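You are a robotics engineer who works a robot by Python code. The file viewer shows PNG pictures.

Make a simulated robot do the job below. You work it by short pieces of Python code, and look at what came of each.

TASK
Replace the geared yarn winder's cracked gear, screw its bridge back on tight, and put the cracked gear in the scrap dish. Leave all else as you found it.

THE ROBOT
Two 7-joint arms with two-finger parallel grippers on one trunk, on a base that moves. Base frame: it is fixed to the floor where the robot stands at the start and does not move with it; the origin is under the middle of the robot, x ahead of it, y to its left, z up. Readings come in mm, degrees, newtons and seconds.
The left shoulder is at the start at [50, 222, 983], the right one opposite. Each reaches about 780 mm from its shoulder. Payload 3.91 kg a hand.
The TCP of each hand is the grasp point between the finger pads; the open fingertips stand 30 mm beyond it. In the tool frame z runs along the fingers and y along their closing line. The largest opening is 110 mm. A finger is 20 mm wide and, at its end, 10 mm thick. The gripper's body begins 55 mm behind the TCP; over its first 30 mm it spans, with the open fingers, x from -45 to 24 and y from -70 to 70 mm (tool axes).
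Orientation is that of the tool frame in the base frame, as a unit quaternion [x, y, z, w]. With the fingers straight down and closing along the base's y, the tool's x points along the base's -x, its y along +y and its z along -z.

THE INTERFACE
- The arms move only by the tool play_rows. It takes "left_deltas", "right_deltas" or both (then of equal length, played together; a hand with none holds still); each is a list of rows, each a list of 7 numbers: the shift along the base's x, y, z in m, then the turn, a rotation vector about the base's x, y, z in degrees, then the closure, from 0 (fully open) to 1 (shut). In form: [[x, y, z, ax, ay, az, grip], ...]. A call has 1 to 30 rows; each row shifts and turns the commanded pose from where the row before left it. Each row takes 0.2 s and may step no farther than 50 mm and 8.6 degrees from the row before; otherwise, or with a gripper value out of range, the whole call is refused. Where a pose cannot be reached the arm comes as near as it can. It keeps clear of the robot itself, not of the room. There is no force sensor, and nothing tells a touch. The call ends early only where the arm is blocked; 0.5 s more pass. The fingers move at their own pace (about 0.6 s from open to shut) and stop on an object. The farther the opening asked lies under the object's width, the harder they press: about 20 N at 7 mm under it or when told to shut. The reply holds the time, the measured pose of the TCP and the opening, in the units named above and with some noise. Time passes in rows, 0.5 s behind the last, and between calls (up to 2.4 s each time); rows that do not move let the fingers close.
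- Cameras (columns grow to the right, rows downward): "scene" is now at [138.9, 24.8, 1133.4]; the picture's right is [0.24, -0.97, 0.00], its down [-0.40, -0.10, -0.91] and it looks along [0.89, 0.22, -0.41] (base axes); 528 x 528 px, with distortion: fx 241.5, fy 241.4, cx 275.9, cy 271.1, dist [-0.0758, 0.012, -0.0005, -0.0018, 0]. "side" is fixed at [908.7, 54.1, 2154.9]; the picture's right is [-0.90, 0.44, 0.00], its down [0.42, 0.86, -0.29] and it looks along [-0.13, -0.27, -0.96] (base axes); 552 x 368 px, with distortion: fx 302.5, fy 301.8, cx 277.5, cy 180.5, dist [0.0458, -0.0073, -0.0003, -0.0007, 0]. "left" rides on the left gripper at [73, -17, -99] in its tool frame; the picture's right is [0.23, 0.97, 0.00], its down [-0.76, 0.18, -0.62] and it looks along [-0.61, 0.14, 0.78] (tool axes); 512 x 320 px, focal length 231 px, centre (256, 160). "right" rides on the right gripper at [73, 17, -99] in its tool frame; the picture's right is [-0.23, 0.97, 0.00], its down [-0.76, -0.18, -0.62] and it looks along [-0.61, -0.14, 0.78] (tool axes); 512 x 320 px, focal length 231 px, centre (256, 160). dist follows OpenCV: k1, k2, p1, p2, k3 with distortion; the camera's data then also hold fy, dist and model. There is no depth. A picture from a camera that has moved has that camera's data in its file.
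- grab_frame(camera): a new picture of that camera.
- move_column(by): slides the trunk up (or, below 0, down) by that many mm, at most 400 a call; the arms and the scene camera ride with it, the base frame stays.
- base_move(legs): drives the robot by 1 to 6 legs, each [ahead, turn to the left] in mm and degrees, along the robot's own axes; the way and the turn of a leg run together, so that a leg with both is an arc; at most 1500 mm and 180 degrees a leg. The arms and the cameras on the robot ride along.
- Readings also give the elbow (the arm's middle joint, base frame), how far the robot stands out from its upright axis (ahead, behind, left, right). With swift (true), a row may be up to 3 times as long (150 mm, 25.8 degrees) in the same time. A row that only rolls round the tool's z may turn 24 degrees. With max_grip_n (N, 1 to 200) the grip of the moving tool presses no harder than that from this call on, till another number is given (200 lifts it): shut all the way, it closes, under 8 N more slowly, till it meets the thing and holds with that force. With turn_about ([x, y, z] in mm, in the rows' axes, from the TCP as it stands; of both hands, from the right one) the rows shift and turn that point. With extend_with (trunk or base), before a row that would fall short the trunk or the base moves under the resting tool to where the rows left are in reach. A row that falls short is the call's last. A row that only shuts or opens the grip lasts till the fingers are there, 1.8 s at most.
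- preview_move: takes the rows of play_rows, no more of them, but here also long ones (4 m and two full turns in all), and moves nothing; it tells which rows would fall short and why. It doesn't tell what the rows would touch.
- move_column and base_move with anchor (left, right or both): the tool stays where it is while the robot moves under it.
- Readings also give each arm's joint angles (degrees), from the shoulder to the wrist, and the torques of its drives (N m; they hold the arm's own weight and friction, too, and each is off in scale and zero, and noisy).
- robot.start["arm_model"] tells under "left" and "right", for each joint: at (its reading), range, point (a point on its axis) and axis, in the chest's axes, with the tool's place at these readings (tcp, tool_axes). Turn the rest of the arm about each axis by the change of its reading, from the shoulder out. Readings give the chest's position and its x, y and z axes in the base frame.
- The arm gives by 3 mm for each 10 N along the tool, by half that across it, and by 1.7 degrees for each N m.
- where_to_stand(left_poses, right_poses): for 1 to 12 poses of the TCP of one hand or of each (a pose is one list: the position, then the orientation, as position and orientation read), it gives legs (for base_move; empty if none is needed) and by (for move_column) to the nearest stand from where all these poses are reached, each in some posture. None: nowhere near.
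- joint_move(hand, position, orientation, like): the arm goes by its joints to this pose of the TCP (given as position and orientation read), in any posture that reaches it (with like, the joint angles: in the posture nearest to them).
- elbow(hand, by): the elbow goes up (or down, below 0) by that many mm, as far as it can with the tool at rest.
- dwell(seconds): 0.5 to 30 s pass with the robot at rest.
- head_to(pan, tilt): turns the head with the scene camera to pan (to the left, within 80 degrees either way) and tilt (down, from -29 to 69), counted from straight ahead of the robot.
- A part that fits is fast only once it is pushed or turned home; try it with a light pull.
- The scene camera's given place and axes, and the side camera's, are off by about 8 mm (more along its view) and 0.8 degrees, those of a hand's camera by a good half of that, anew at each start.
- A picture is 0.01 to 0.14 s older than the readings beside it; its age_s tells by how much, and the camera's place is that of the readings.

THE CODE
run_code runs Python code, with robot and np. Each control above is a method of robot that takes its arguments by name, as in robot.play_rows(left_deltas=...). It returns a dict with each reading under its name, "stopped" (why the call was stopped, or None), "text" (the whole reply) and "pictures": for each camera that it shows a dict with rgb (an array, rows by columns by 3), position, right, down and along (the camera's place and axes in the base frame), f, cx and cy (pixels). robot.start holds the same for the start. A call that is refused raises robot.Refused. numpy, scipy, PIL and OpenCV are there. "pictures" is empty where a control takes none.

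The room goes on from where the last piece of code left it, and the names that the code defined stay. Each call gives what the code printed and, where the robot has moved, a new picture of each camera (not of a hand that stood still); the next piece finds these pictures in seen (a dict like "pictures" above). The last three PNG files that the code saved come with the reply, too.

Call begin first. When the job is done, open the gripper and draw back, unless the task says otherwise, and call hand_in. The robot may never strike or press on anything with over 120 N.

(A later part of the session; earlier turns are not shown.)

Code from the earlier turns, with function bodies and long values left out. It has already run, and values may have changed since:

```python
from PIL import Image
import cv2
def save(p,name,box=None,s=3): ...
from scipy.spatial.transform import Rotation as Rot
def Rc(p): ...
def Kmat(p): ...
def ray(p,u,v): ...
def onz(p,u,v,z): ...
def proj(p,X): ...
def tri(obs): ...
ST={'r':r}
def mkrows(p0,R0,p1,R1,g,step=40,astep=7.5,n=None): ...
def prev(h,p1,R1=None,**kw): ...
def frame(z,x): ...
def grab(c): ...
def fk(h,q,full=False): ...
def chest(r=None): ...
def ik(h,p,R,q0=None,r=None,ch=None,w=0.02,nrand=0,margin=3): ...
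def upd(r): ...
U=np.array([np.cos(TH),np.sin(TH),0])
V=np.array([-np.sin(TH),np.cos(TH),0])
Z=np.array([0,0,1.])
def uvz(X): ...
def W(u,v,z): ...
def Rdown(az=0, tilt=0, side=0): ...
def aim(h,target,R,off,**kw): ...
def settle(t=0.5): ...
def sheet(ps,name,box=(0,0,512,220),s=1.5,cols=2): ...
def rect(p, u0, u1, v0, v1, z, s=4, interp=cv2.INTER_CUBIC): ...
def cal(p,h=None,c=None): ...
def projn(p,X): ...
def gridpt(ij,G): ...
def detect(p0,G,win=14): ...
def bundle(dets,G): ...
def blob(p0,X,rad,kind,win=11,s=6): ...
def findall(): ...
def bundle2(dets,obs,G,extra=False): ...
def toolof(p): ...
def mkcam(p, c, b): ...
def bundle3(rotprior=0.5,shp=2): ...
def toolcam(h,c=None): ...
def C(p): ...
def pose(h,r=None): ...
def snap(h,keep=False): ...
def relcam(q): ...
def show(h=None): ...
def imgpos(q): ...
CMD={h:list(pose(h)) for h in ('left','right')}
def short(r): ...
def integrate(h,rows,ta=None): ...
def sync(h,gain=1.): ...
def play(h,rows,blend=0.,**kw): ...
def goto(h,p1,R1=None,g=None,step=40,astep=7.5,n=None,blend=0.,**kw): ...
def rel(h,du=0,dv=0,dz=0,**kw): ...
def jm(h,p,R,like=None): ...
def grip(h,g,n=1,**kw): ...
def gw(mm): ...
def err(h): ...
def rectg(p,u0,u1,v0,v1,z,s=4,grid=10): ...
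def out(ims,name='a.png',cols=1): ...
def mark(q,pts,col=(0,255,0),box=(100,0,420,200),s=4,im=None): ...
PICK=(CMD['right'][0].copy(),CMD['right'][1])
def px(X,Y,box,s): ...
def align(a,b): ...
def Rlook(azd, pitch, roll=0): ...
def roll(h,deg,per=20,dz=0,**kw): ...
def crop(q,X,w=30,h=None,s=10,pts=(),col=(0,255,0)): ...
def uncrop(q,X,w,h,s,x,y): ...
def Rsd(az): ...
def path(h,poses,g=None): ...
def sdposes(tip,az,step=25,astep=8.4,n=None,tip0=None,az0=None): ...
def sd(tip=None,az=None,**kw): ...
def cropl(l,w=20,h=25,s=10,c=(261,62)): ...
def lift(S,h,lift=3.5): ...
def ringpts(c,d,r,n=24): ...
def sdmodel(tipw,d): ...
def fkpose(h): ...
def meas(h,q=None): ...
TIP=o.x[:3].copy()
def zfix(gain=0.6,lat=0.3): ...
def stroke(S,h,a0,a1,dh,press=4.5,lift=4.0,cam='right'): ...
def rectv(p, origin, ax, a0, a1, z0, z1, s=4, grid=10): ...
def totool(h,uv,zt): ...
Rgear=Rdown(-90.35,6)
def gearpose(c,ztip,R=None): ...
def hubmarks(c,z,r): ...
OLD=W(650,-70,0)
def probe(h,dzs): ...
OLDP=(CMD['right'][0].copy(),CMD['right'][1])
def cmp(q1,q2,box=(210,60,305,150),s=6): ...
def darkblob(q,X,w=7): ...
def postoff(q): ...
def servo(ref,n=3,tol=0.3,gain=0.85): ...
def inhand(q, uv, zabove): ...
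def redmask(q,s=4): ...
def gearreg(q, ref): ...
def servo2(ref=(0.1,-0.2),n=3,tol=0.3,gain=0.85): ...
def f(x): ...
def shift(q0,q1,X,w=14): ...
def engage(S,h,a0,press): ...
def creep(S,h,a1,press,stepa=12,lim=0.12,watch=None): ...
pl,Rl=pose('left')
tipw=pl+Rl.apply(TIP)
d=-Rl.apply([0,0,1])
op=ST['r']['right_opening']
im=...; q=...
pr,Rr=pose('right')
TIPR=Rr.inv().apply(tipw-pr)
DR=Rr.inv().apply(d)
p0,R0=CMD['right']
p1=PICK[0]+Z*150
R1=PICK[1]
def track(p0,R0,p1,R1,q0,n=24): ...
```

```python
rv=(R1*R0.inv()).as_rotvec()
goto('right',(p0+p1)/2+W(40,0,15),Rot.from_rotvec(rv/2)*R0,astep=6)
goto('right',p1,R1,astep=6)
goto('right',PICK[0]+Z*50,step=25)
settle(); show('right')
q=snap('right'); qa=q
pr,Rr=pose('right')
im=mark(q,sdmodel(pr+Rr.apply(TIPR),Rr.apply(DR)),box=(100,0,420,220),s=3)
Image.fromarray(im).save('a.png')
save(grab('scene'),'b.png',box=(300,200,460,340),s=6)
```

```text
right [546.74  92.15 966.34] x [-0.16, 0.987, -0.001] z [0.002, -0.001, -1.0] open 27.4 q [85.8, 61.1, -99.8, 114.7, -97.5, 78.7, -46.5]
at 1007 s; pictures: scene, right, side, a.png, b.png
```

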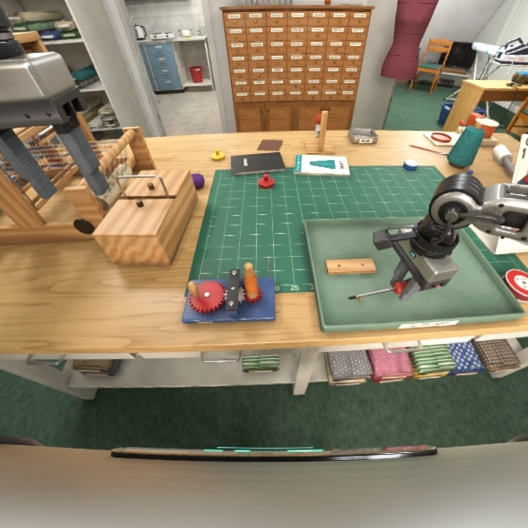

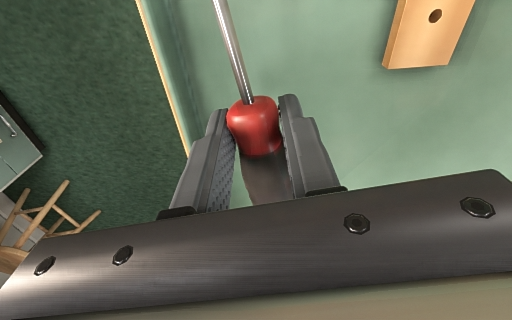

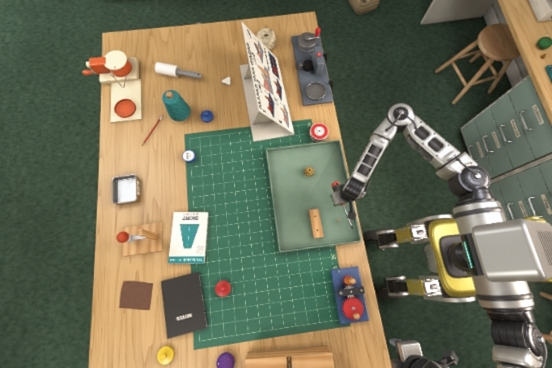

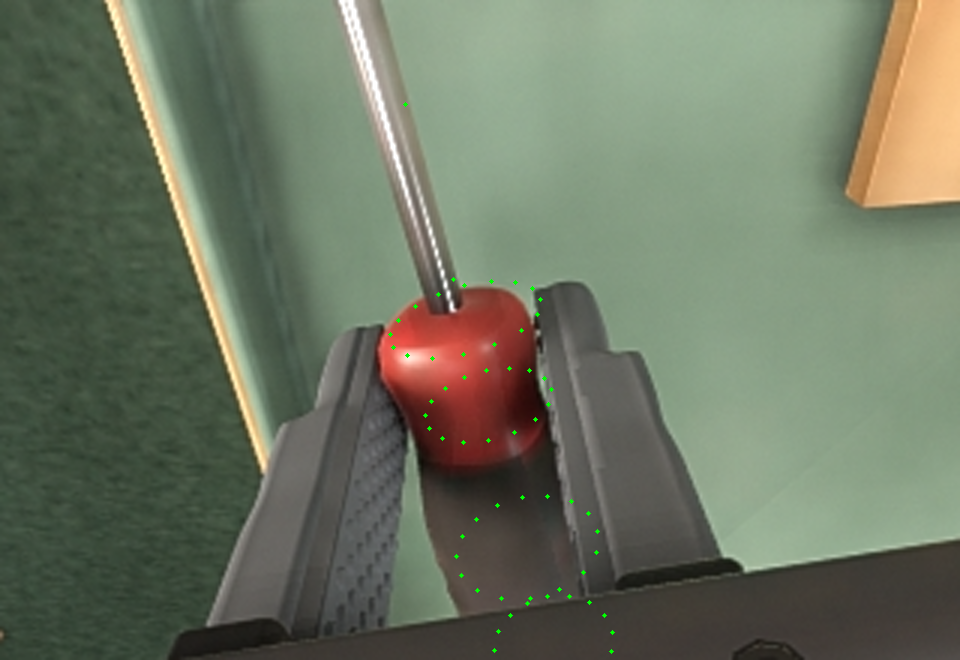

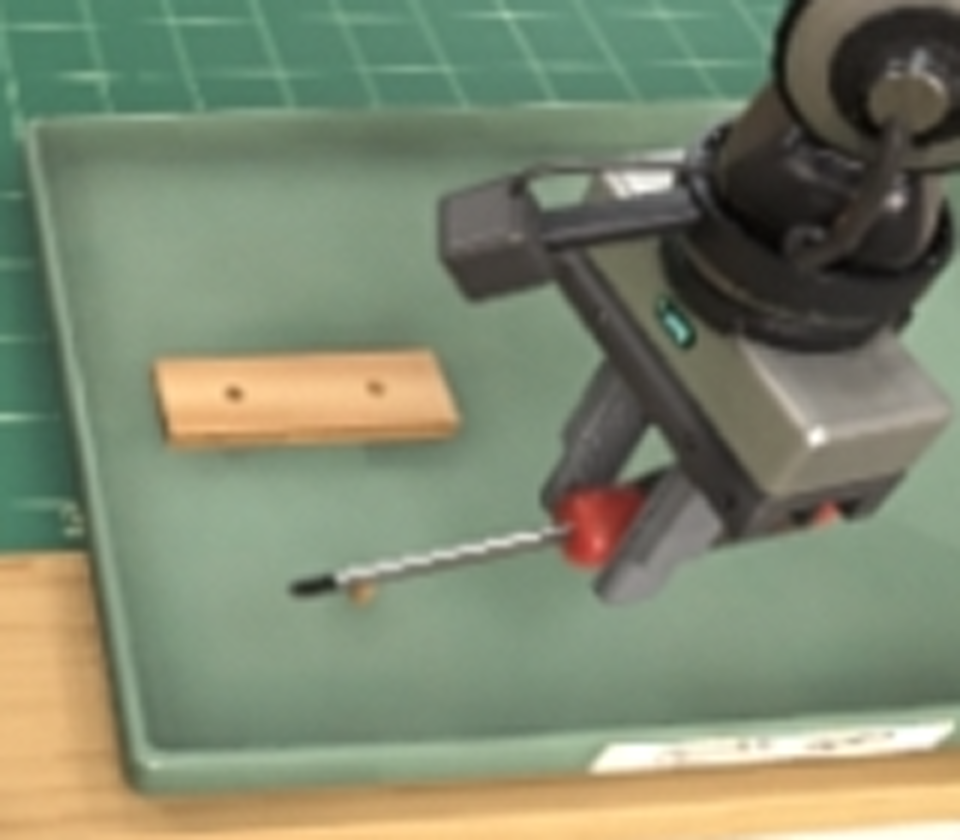

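```python
goto('right',PICK[0]+Z*12,step=12)
settle(); print(ST['r']['right_joint torques'], uvz(meas('right')))
probe('right',[-2,-2,-2,-1.5])
q=snap('right'); save(q,'a.png',box=(100,0,420,220),s=3)
save(grab('scene'),'b.png',box=(300,200,460,340),s=6)
```

```text
[10.31, 2.15, 4.8, 1.74, -0.06, -0.06, 0.02] [547.26  93.58 928.86]
927.0 [0.04 0.18 1.33] [9.81, 1.24, 4.66, 1.57, -0.15, -0.15, 0.04]
925.0 [ 0.55 -0.67  0.24] [9.92, 1.4, 4.62, 1.66, -0.15, -0.14, 0.04]
923.0 [0.56 0.33 1.01] [9.8, 2.27, 4.68, 1.57, -0.12, -0.16, -0.02]
921.5 [ 0.87 -0.67  0.65] [9.84, 1.43, 4.57, 1.64, -0.16, -0.14, 0.03]
at 1011 s; pictures: scene, right, side, a.png, b.png
```

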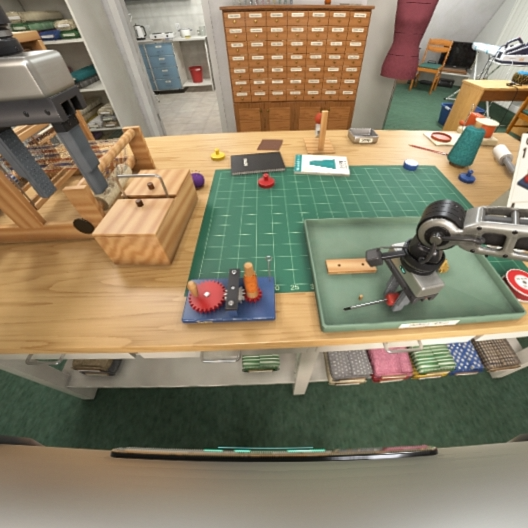

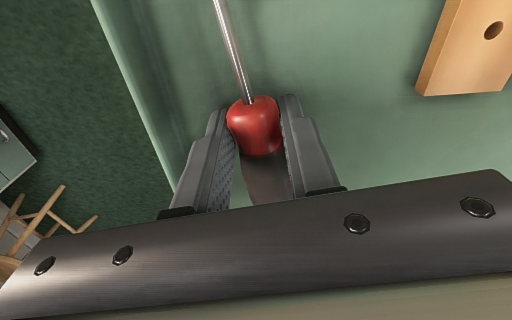

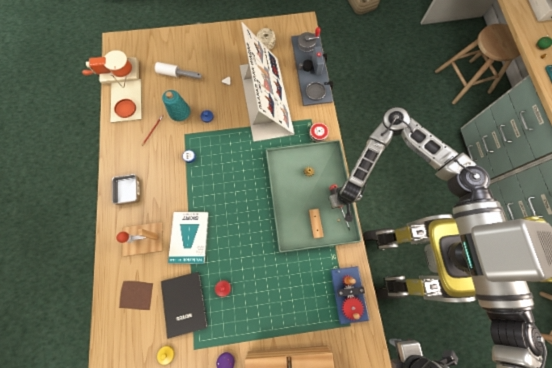

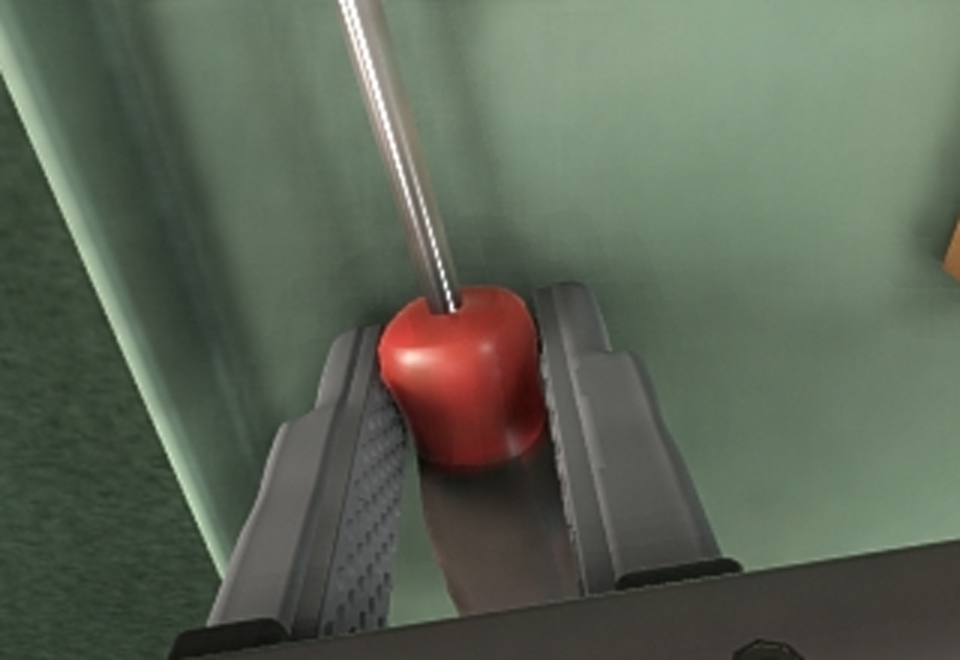

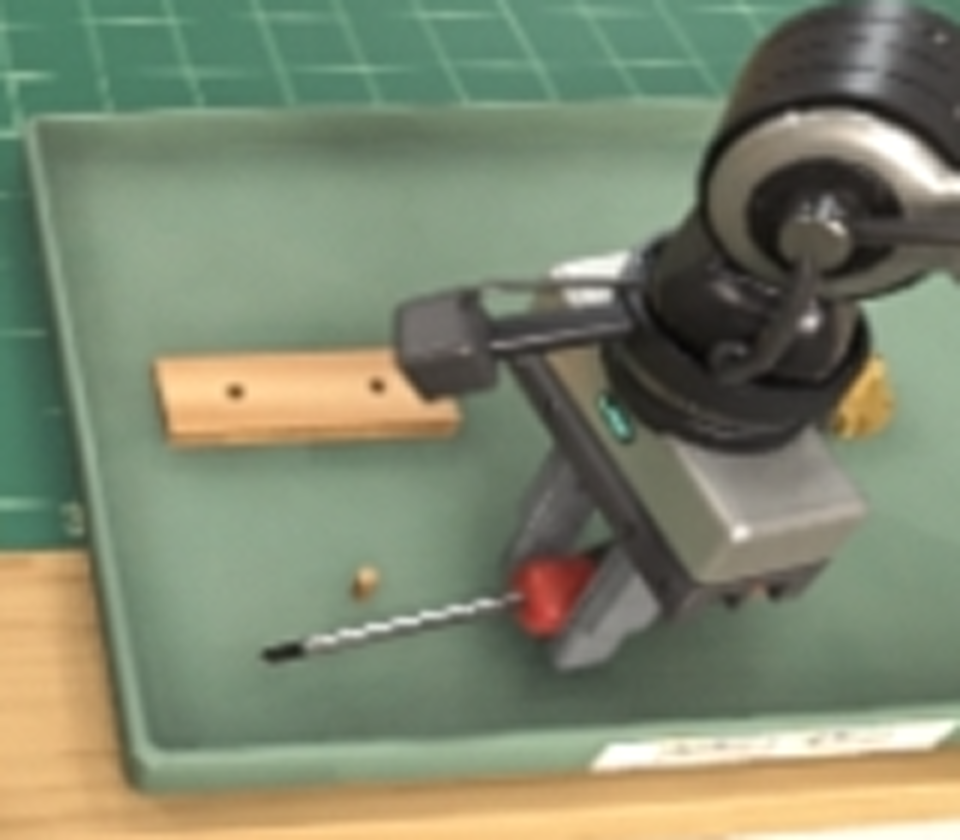

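```python
probe('right',[-1.5,-1.5,-1.5])
q=snap('right'); save(q,'a.png',box=(100,0,420,220),s=3)
```

```text
920.0 [0.26 0.05 0.06] [9.87, 1.47, 4.58, 1.7, -0.14, -0.15, 0.04]
918.5 [0.49 0.64 0.71] [9.89, 1.44, 4.62, 1.63, -0.14, -0.15, 0.05]
917.0 [0.08 0.04 0.63] [9.82, 1.57, 4.63, 1.69, -0.09, -0.12, 0.03]
at 1012 s; pictures: scene, right, side, a.png
```

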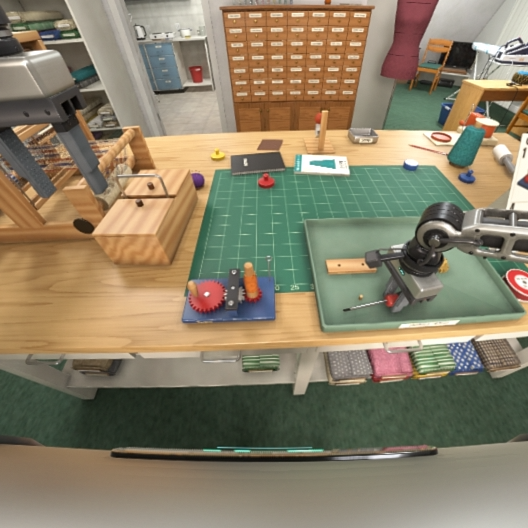

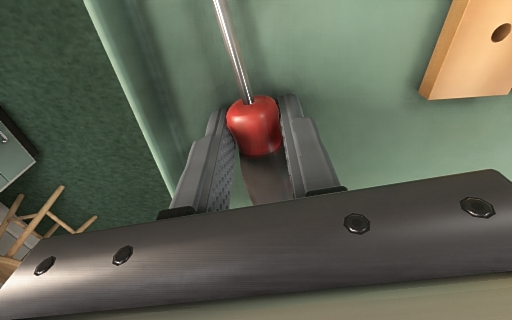

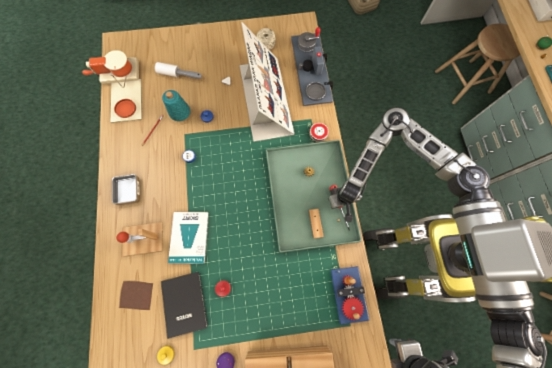

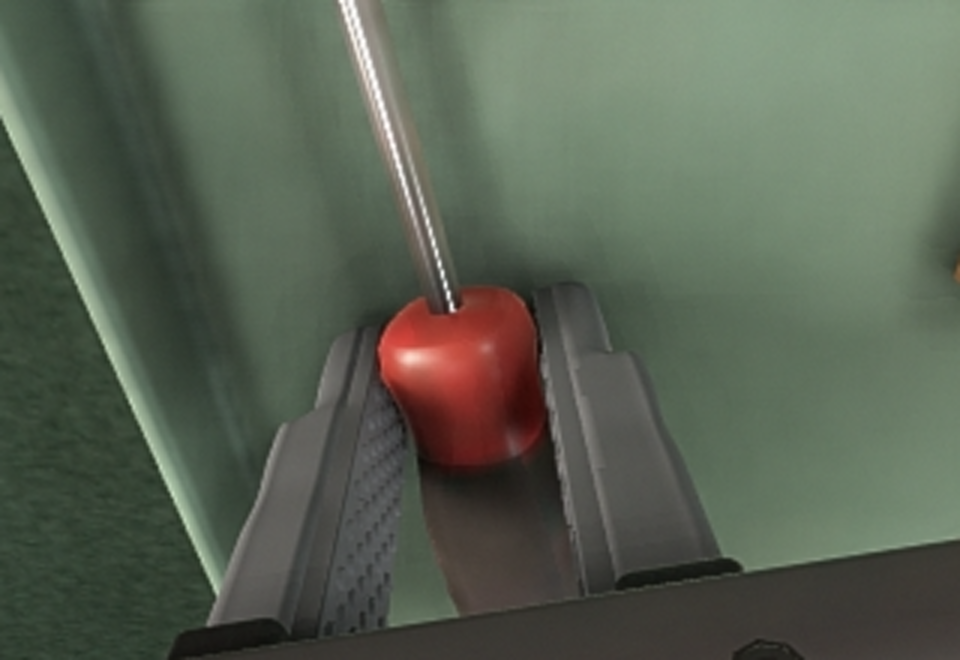

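```python
probe('right',[-1.2,-1.0])
q=snap('right'); save(q,'a.png',box=(100,0,420,220),s=3)
```

```text
915.8 [0.06 0.07 1.59] [9.66, 1.32, 4.53, 1.55, -0.14, -0.07, 0.06]
914.8 [0.45 0.42 1.89] [8.91, 1.57, 3.79, 1.26, -0.17, -0.25, 0.03]
at 1013 s; pictures: scene, side, a.png
```

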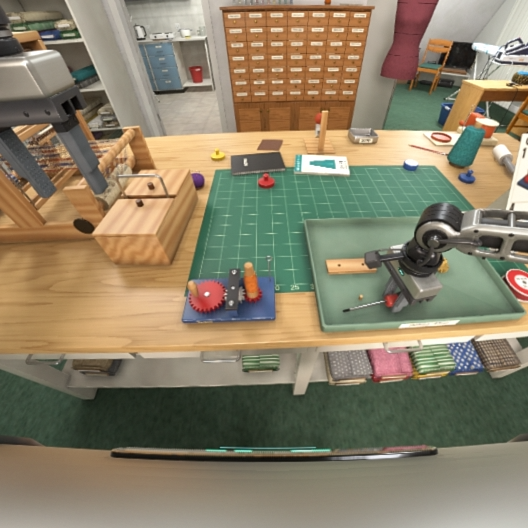

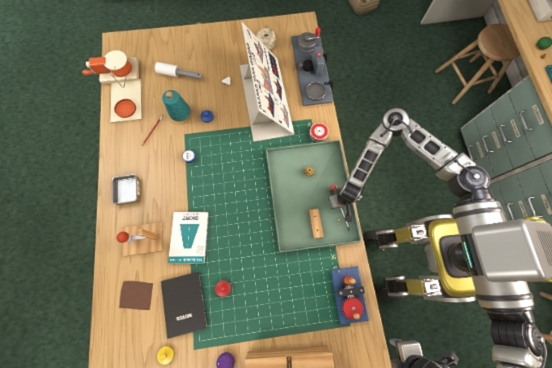

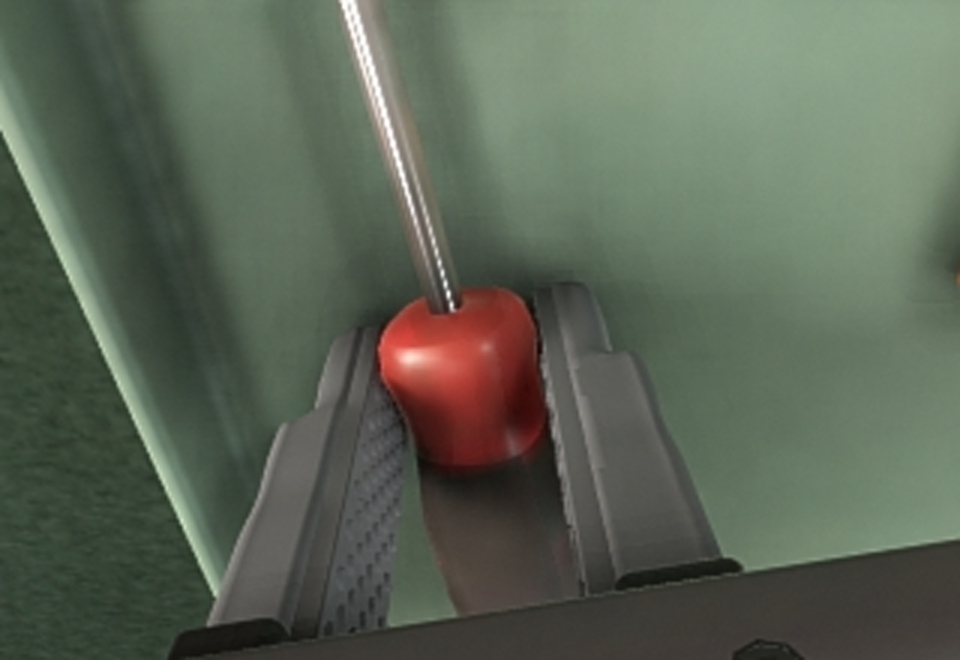

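```python
rel('right',dz=1.0,step=2)
grip('right',gw(31),2); settle()
grip('right',gw(38),2); settle()
grip('right',gw(46),2); settle()
qa=snap('right')
rel('right',dz=40,step=10)
rel('right',dz=70,step=25)
settle(); qb=snap('right'); show('right')
out([qa['rgb'],qb['rgb']],'a.png')
s0=robot.start['pictures']['side']; s1=grab('side')
out([cv2.resize(s['rgb'][130:340,250:400],None,fx=4,fy=4,interpolation=cv2.INTER_CUBIC) for s in (s0,s1)],'b.png',cols=2)
```

```text
right [ 547.82   92.4  1026.34] x [-0.16, 0.987, -0.002] z [-0.001, -0.002, -1.0] open 46.2 q [92.9, 62.4, -96.3, 116.6, -90.5, 86.1, -47.0]
at 1020 s; pictures: scene, right, side, a.png, b.png
```

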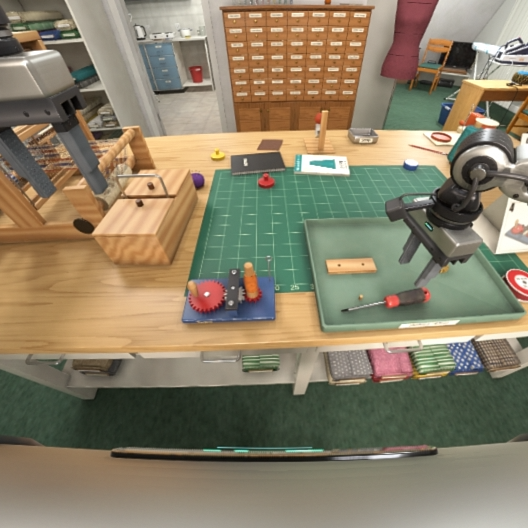

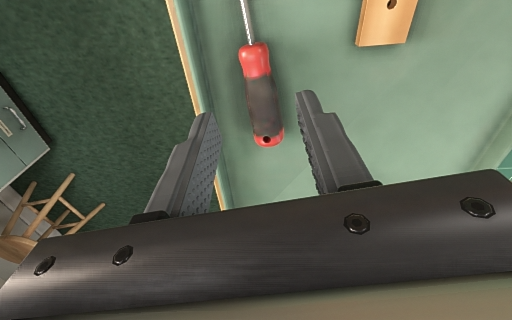

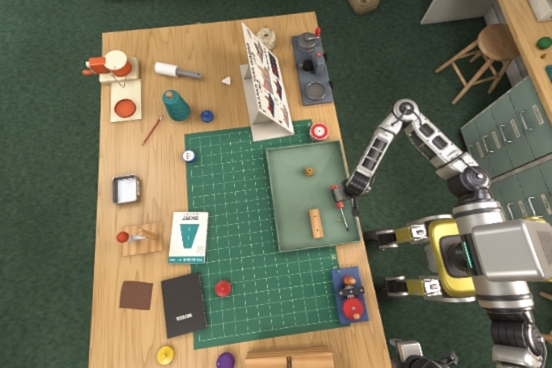

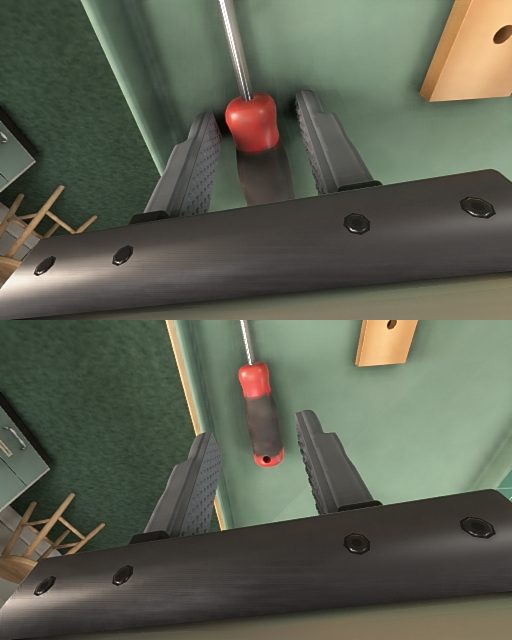

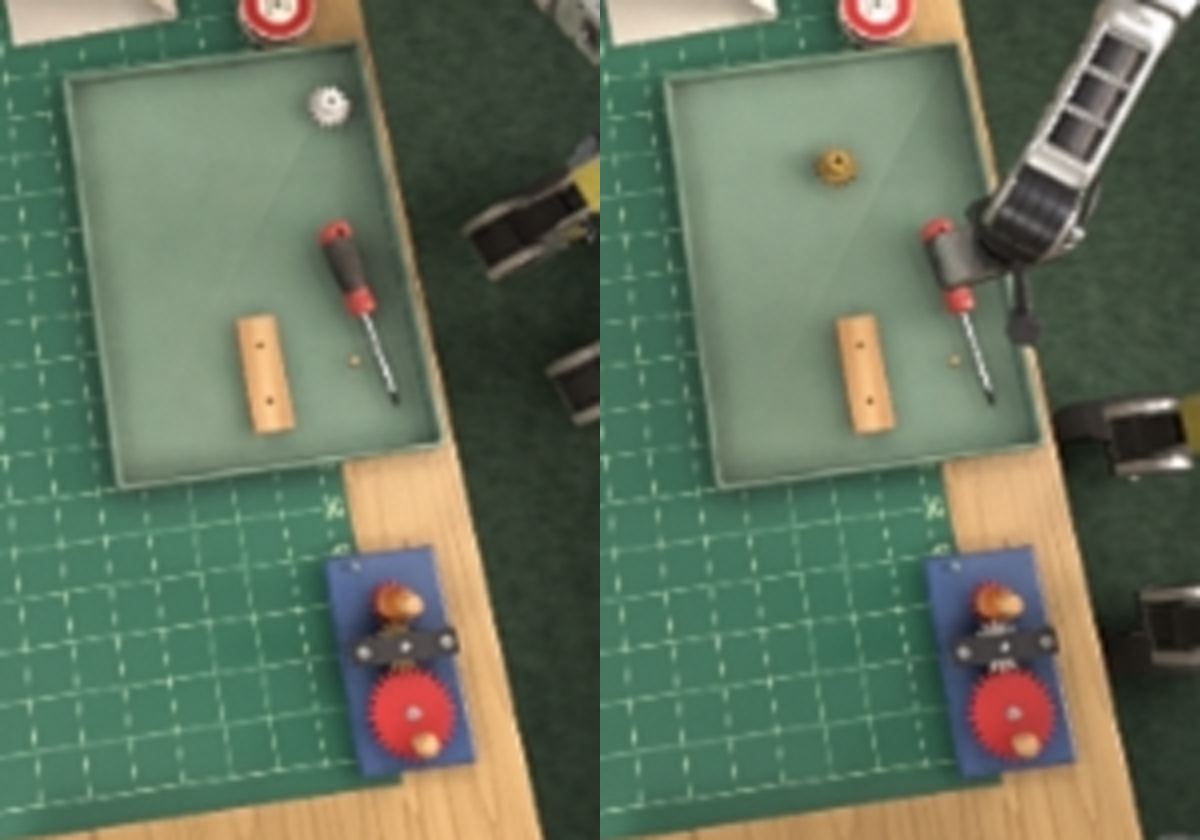

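```python
print(OLD, uvz(np.r_[OLD[:2],0]), uvz(OLDP[0]) if isinstance(OLDP,(tuple,list)) else OLDP, uvz(Rgear.as_matrix()[:,0]),uvz(Rgear.as_matrix()[:,2]))
pg=gearpose(OLD,900); print(uvz(pg))
print(prev('right',pg+Z*80,Rgear)['text'])
q1,e=ik('right',pg+Z*80,Rgear); print(q1.round(),e)
q1,e=ik('right',pg,Rgear,q0=q1); print(q1.round(),e)
```

```text
[ 595.15 -270.55    0.  ] [650. -70.   0.] [650.32 -67.49 928.65] [ 0.01  0.99 -0.1 ] [-0.   -0.1  -0.99]
[650.02 -67.49 929.87]
every row is in reach
[ 92.  59. -98.  78. -93.  85. -72.] 0.011219531954965445
[  83.   56. -101.   74.  -95.   75.  -72.] 0.0015476637786981282
at 1020 s; pictures: scene, side
```

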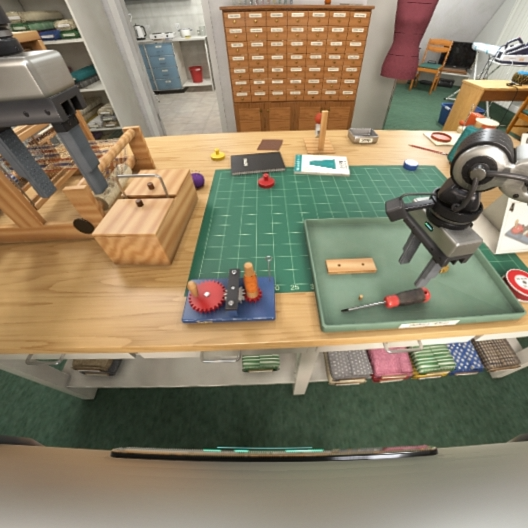

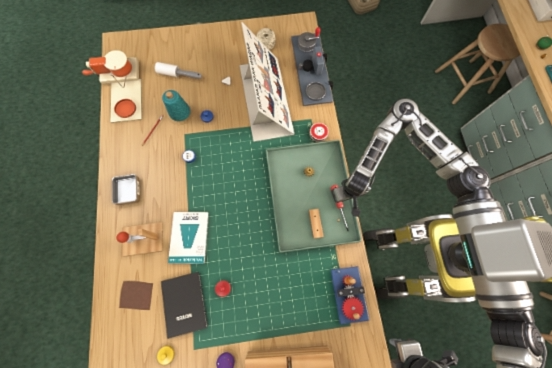

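```python
goto('right',W(562,165,1000),Rdown(-90),g=gw(60))
goto('right',W(562,170,965),step=20); settle()
qa=snap('right')
goto('right',W(562,165,1010))
goto('right',pg+Z*80,Rgear,g=gw(40))
goto('right',pg+Z*35,step=20); settle()
qb=snap('right'); show('right')
save(qa,'a.png',box=(180,20,340,160),s=6)
pts=ringpts(np.r_[OLD[:2],0]+Z*912,Z,10.3,16)+ringpts(np.r_[OLD[:2],0]+Z*896,Z,24,24)
Image.fromarray(mark(qb,pts,box=(170,20,350,200),s=5)).save('b.png')
```

```text
right [649.62 -66.68 964.44] x [0.007, 0.994, -0.105] z [0.002, -0.105, -0.994] open 40.1 q [84.1, 57.8, -97.0, 76.8, -96.2, 79.5, -71.1]
at 1026 s; pictures: scene, right, side, a.png, b.png
```

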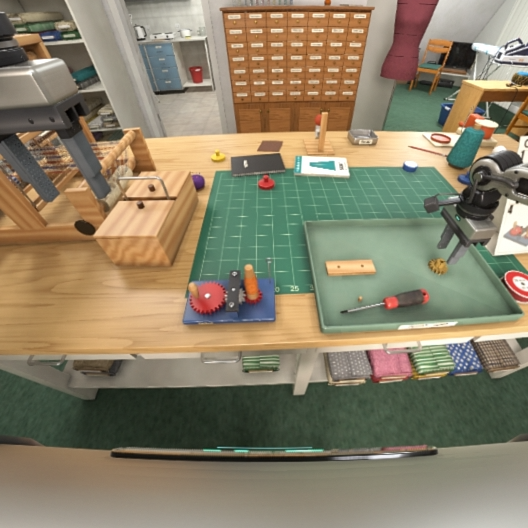

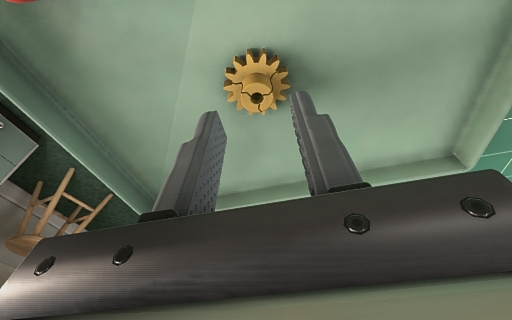

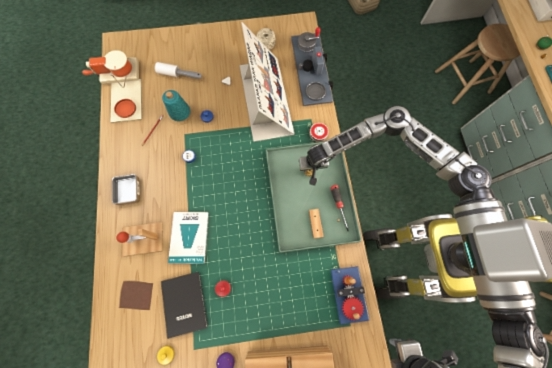

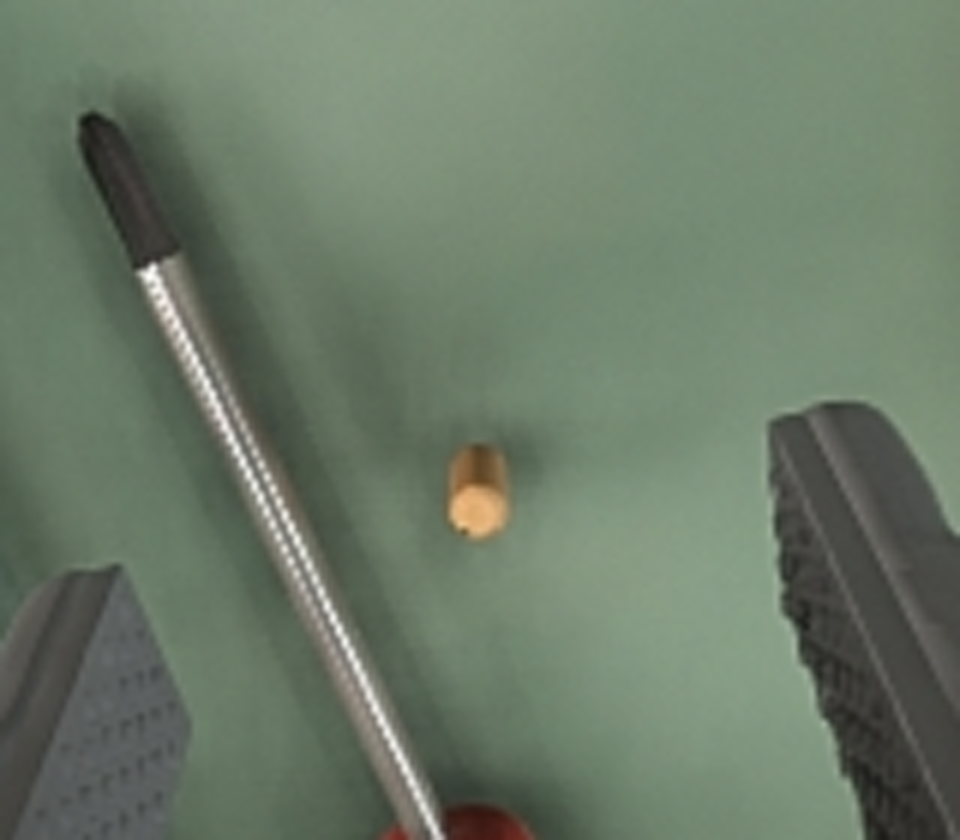

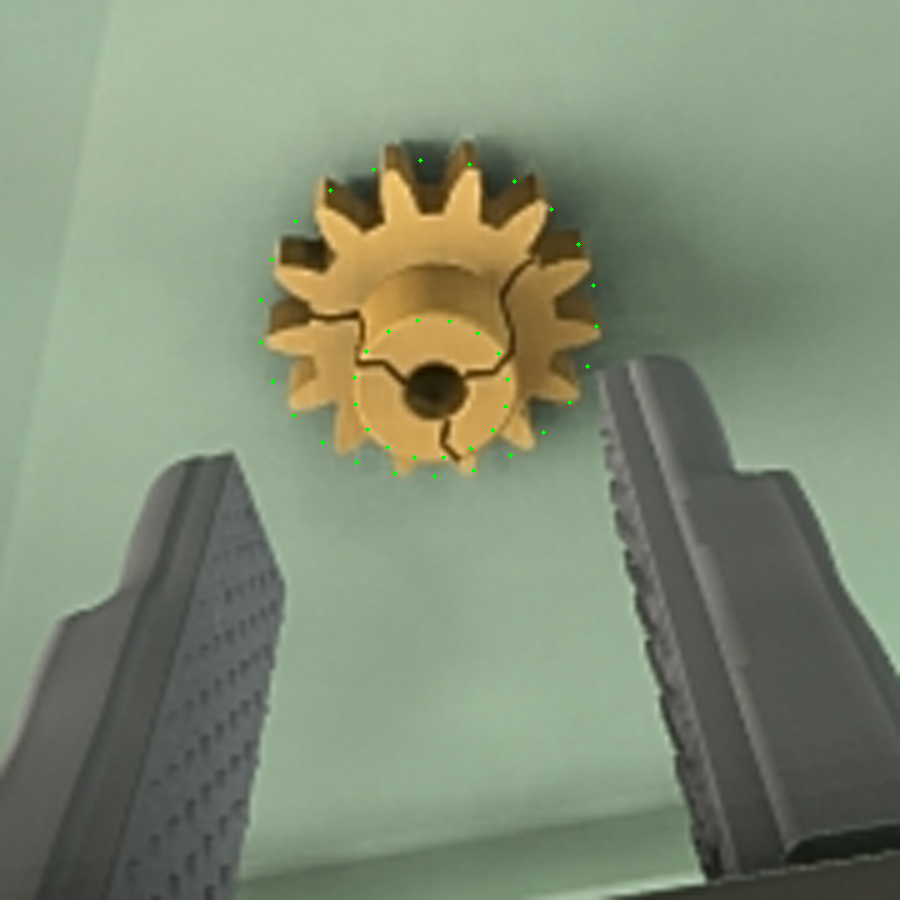

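```python
goto('right',pg+Z*10,step=12,g=gw(34))
goto('right',pg,step=5); settle()
print(uvz(meas('right')),ST['r']['right_joint torques'])
grip('right',gw(25),1); grip('right',gw(17),2); settle()
print(ST['r']['right_opening'])
rel('right',dz=20,step=7)
rel('right',dz=100,step=25); settle()
show('right'); qg=snap('right'); save(qg,'a.png',box=(170,20,350,200),s=4)
```

```text
[649.99 -67.57 930.85] [12.36, 2.86, 4.47, 0.88, -0.15, 0.0, 0.02]
20.7
right [ 650.22  -67.54 1049.74] x [0.007, 0.994, -0.105] z [0.002, -0.105, -0.994] open 20.7 q [92.0, 59.4, -92.5, 78.9, -94.6, 91.3, -72.0]
at 1033 s; pictures: scene, right, side, a.png
```

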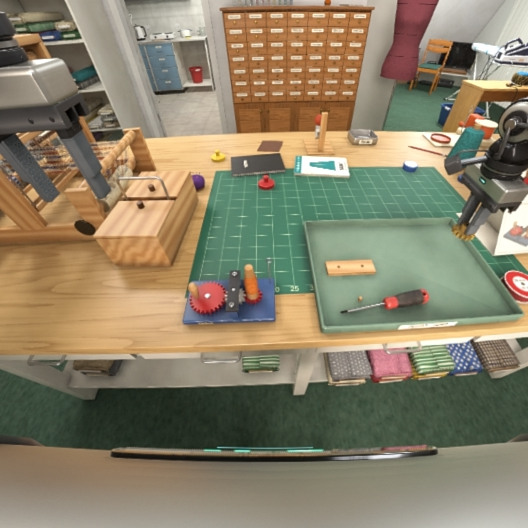

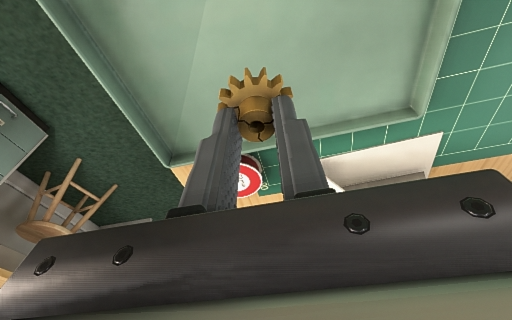

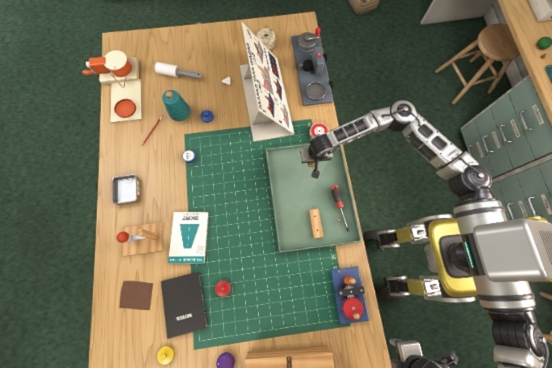

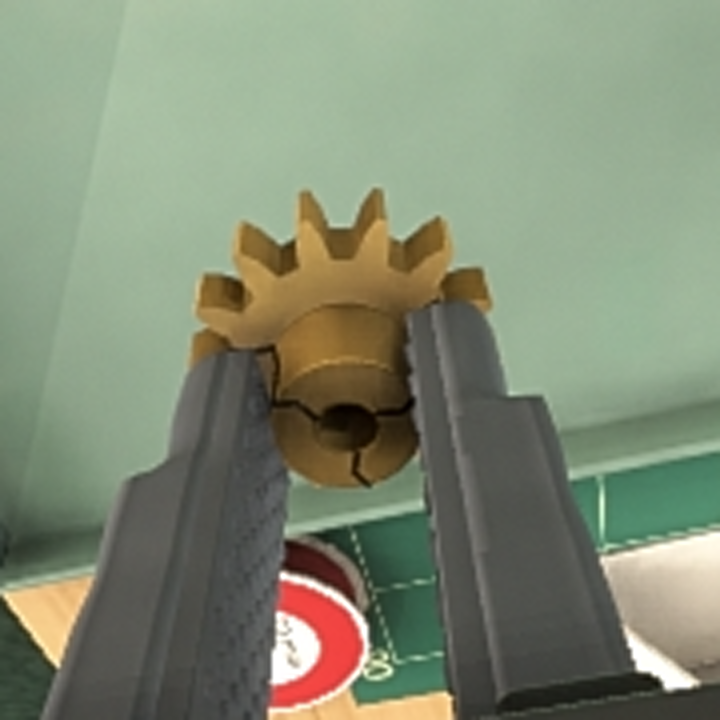

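```python
print(robot.start['text'][:1500])
goto('right',W(520,120,1080))
SV=[]
for pan,tilt in [(-75,35),(-35,25),(75,35)]:
    r=upd(robot.head_to(pan=pan,tilt=tilt)); SV.append(grab('scene'))
for i,s in enumerate(SV): save(s,'abc'[i]+'.png',s=2)
```

```text
t: 0.0
left_position: [244.6, 236.8, 1128.1]
left_orientation: [0.0, 1.0, 0.0, 0.0]
left_opening: 110.0
left_joint angles: [0.1, 133.7, 49.7, 105.0, -29.9, 110.8, -131.8]
left_joint torques: [2.35, 5.51, 3.03, -5.72, 0.02, -0.01, 0.01]
left_elbow: [64.9, 428.1, 1201.4]
right_position: [340.5, -28.1, 1089.0]
right_orientation: [0.0, 1.0, 0.0, 0.0]
right_opening: 110.1
right_joint angles: [122.9, 14.7, -72.6, 85.1, -57.1, 115.2, -97.0]
right_joint torques: [10.45, 2.21, 3.58, -1.67, -0.05, -0.04, 0.03]
right_elbow: [292.1, -275.7, 1144.7]
trunk travel left (down, up): [-225.0, 257.0]
robot x, y, heading: [-1.2, -0.7, -0.1]
stands out: [385.0, 293.0, 501.0, 346.0]
chest position: [-0.2, 1.0, 983.3]
chest axes: [[1.0, 0.0, 0.0], [0.0, 1.0, 0.0], [0.0, 0.0, 1.0]]
head pan, tilt: [14.1, 24.0]
at 1041 s; pictures: scene, right, side, a.png, b.png, c.png
```

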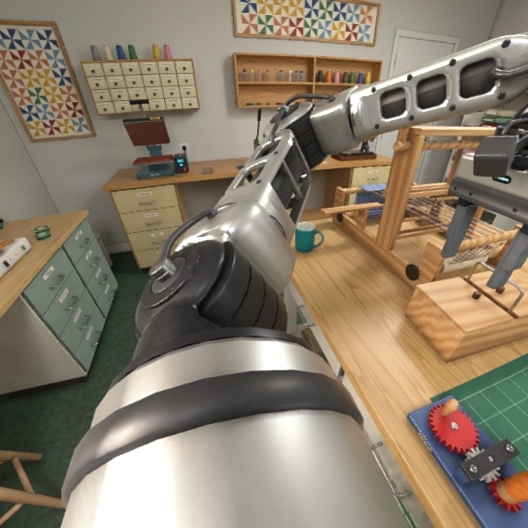

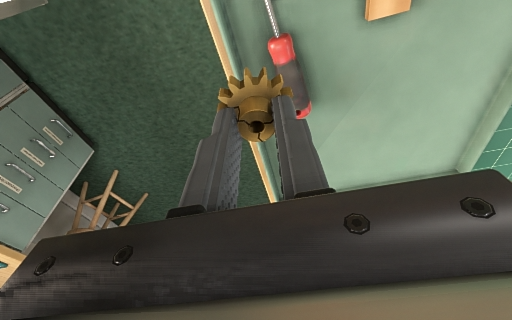

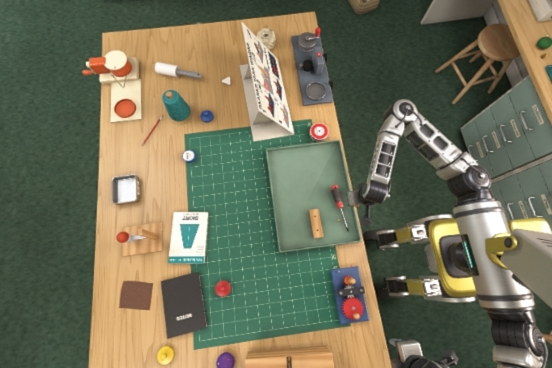

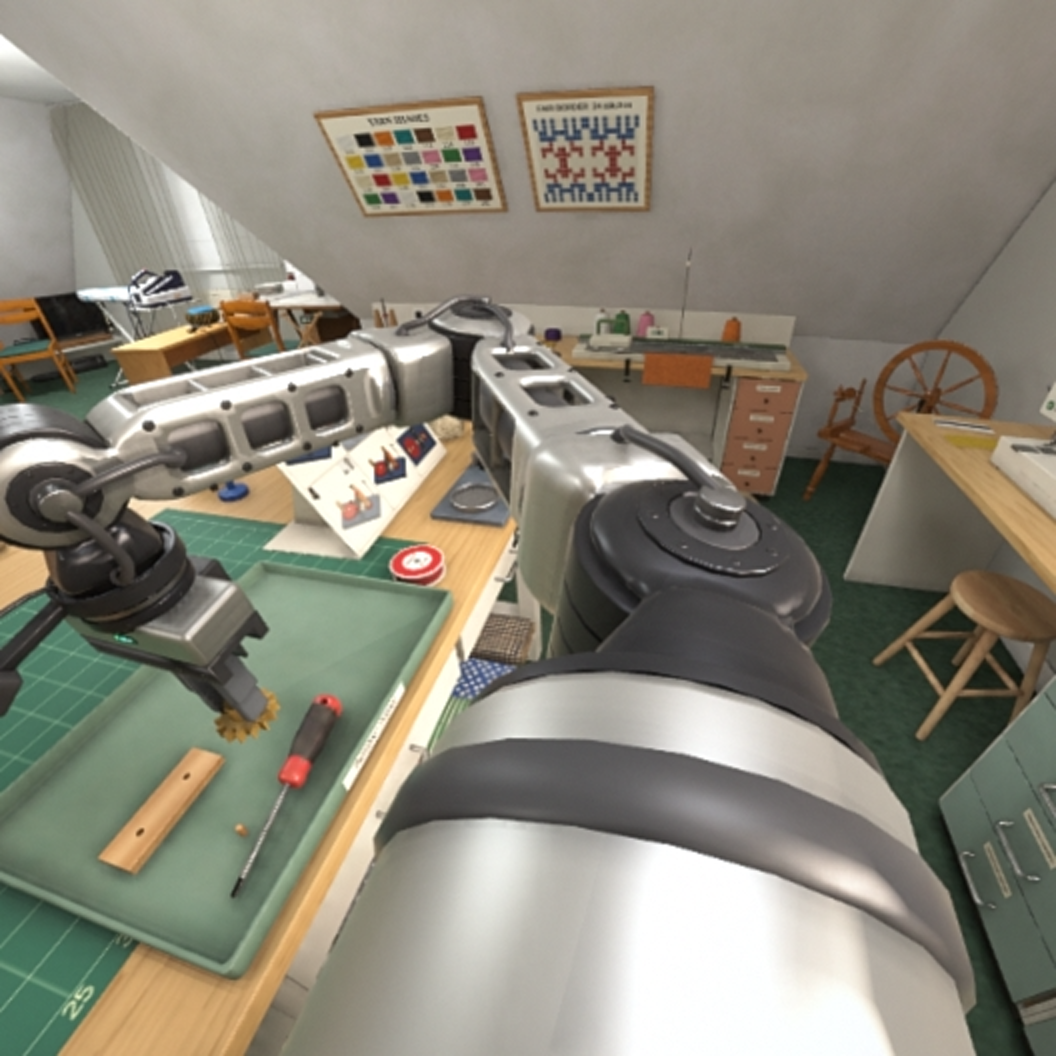

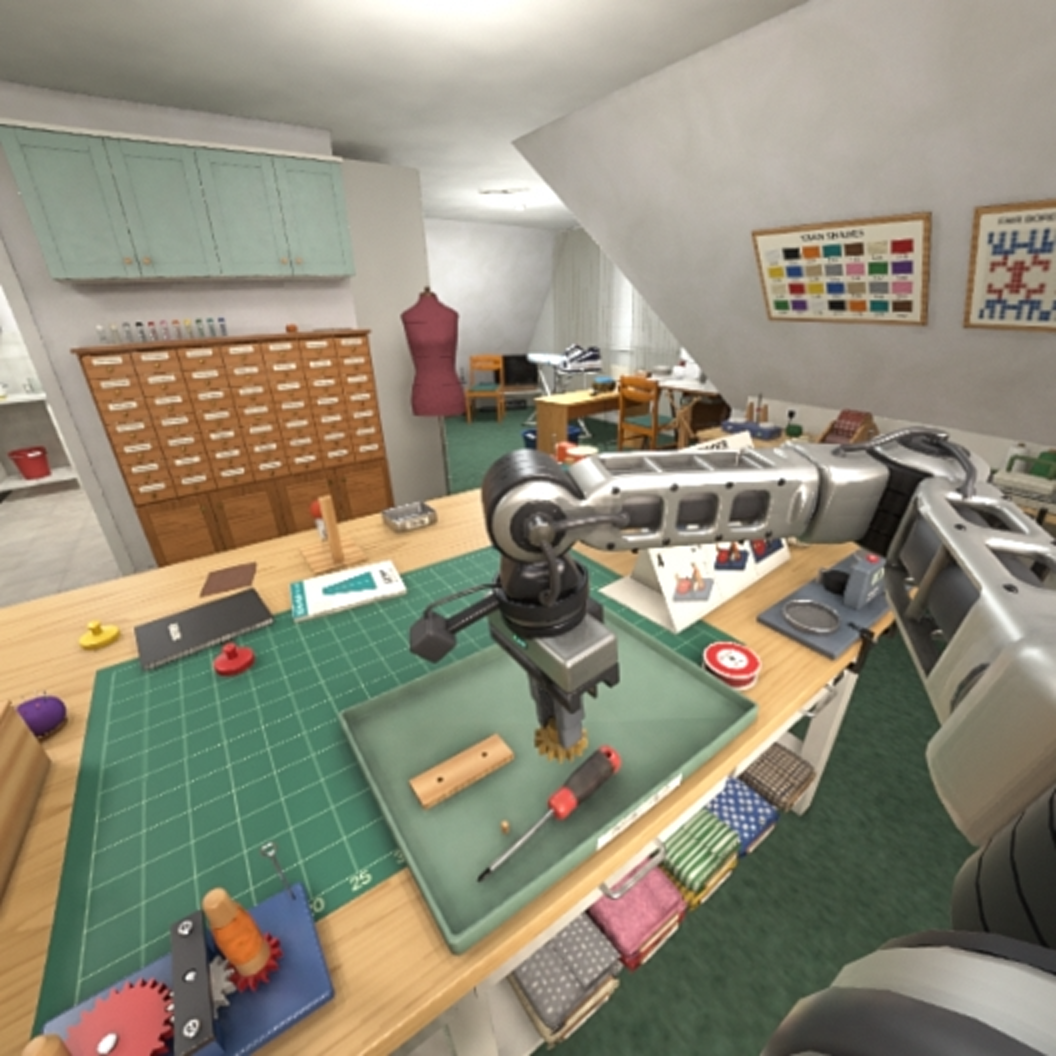

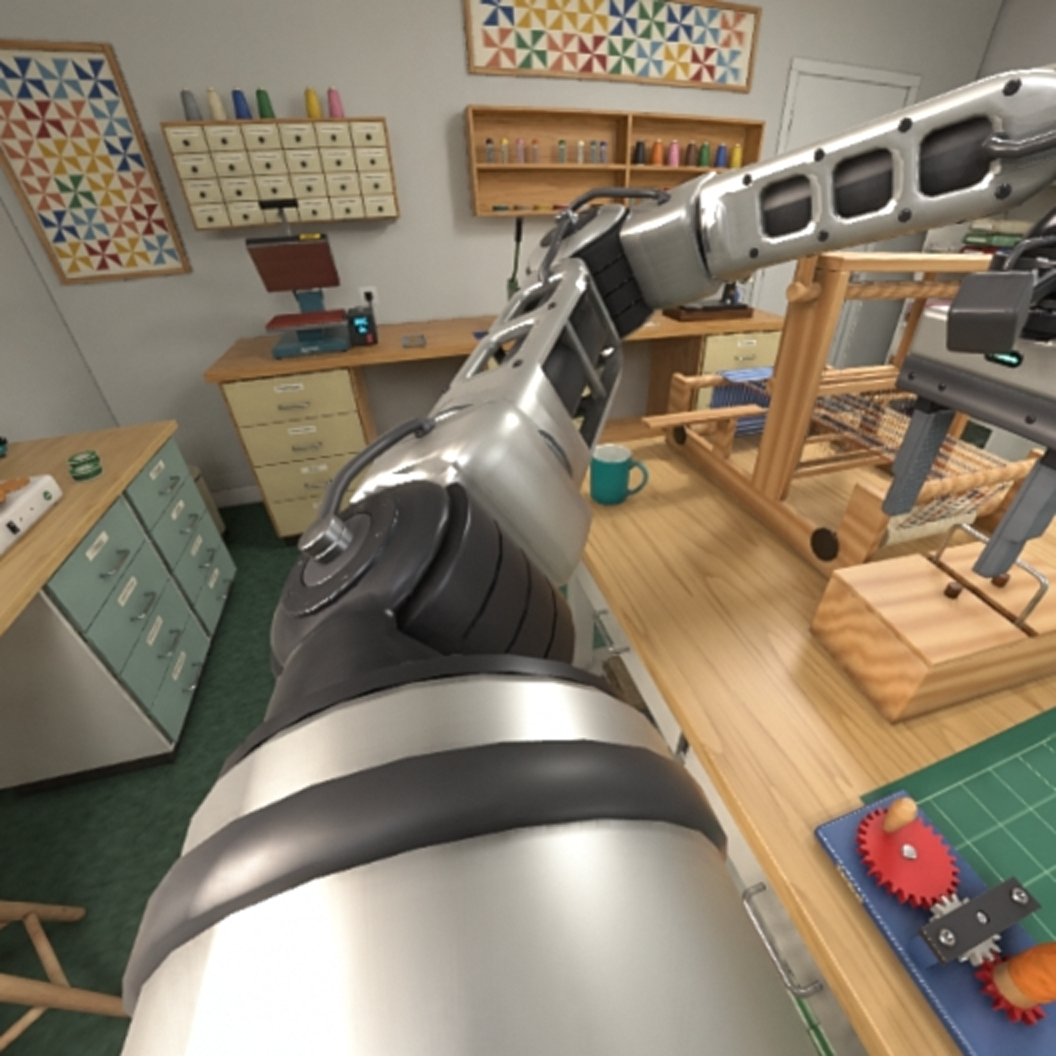

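```python
def fmap(p,u0=-1200,u1=3400,v0=-2800,v1=2400,z=0,s=0.2,grid=200):
    us=u1-np.arange(int((u1-u0)*s))/s; vs=v1-np.arange(int((v1-v0)*s))/s
    X=us[:,None,None]*U+vs[None,:,None]*V+z*Z
    Y=(X-p['position'])@Rc(p); x=Y[...,0]/Y[...,2]; y=Y[...,1]/Y[...,2]
    bad=(Y[...,2]<=0)|(x*x+y*y>3.6)
    im=rect(p,u0,u1,v0,v1,z,s,interp=cv2.INTER_LINEAR).copy(); im[bad]=0
    return im
def gridon(im,u0=-1200,u1=3400,v0=-2800,v1=2400,s=0.2,grid=200):
    im=im.copy()
    for u in range(int(np.ceil(u0/grid))*grid,int(u1)+1,grid):
        y=int(round((u1-u)*s)); cv2.putText(im,str(u),(2,y+4),0,0.38,(255,255,0),1)
        for v in range(int(np.ceil(v0/grid))*grid,int(v1)+1,grid):
            x=int(round((v1-v)*s)); cv2.circle(im,(x,y),1,(0,255,255),-1)
    for v in range(int(np.ceil(v0/grid))*grid,int(v1)+1,grid):
        x=int(round((v1-v)*s)); cv2.putText(im,str(v),(x-16,12+12*((v//grid)%2)),0,0.38,(255,255,0),1)
    px=lambda u,v:(int(round((v1-v)*s)),int(round((u1-u)*s)))
    cv2.rectangle(im,px(480,-930),px(1560,1330),(255,0,255),1)
    b=ST['r']['robot x, y, heading']; c=uvz([b[0],b[1],0]); cv2.circle(im,px(c[0],c[1]),int(330*s),(255,0,0),1)
    return im
sdp=grab('side')
Image.fromarray(gridon(fmap(sdp))).save('a.png')
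Image.fromarray(gridon(fmap(SV[0]))).save('b.png')
Image.fromarray(gridon(fmap(SV[2]))).save('c.png')
```

```text
at 1041 s; pictures: a.png, b.png, c.png
```

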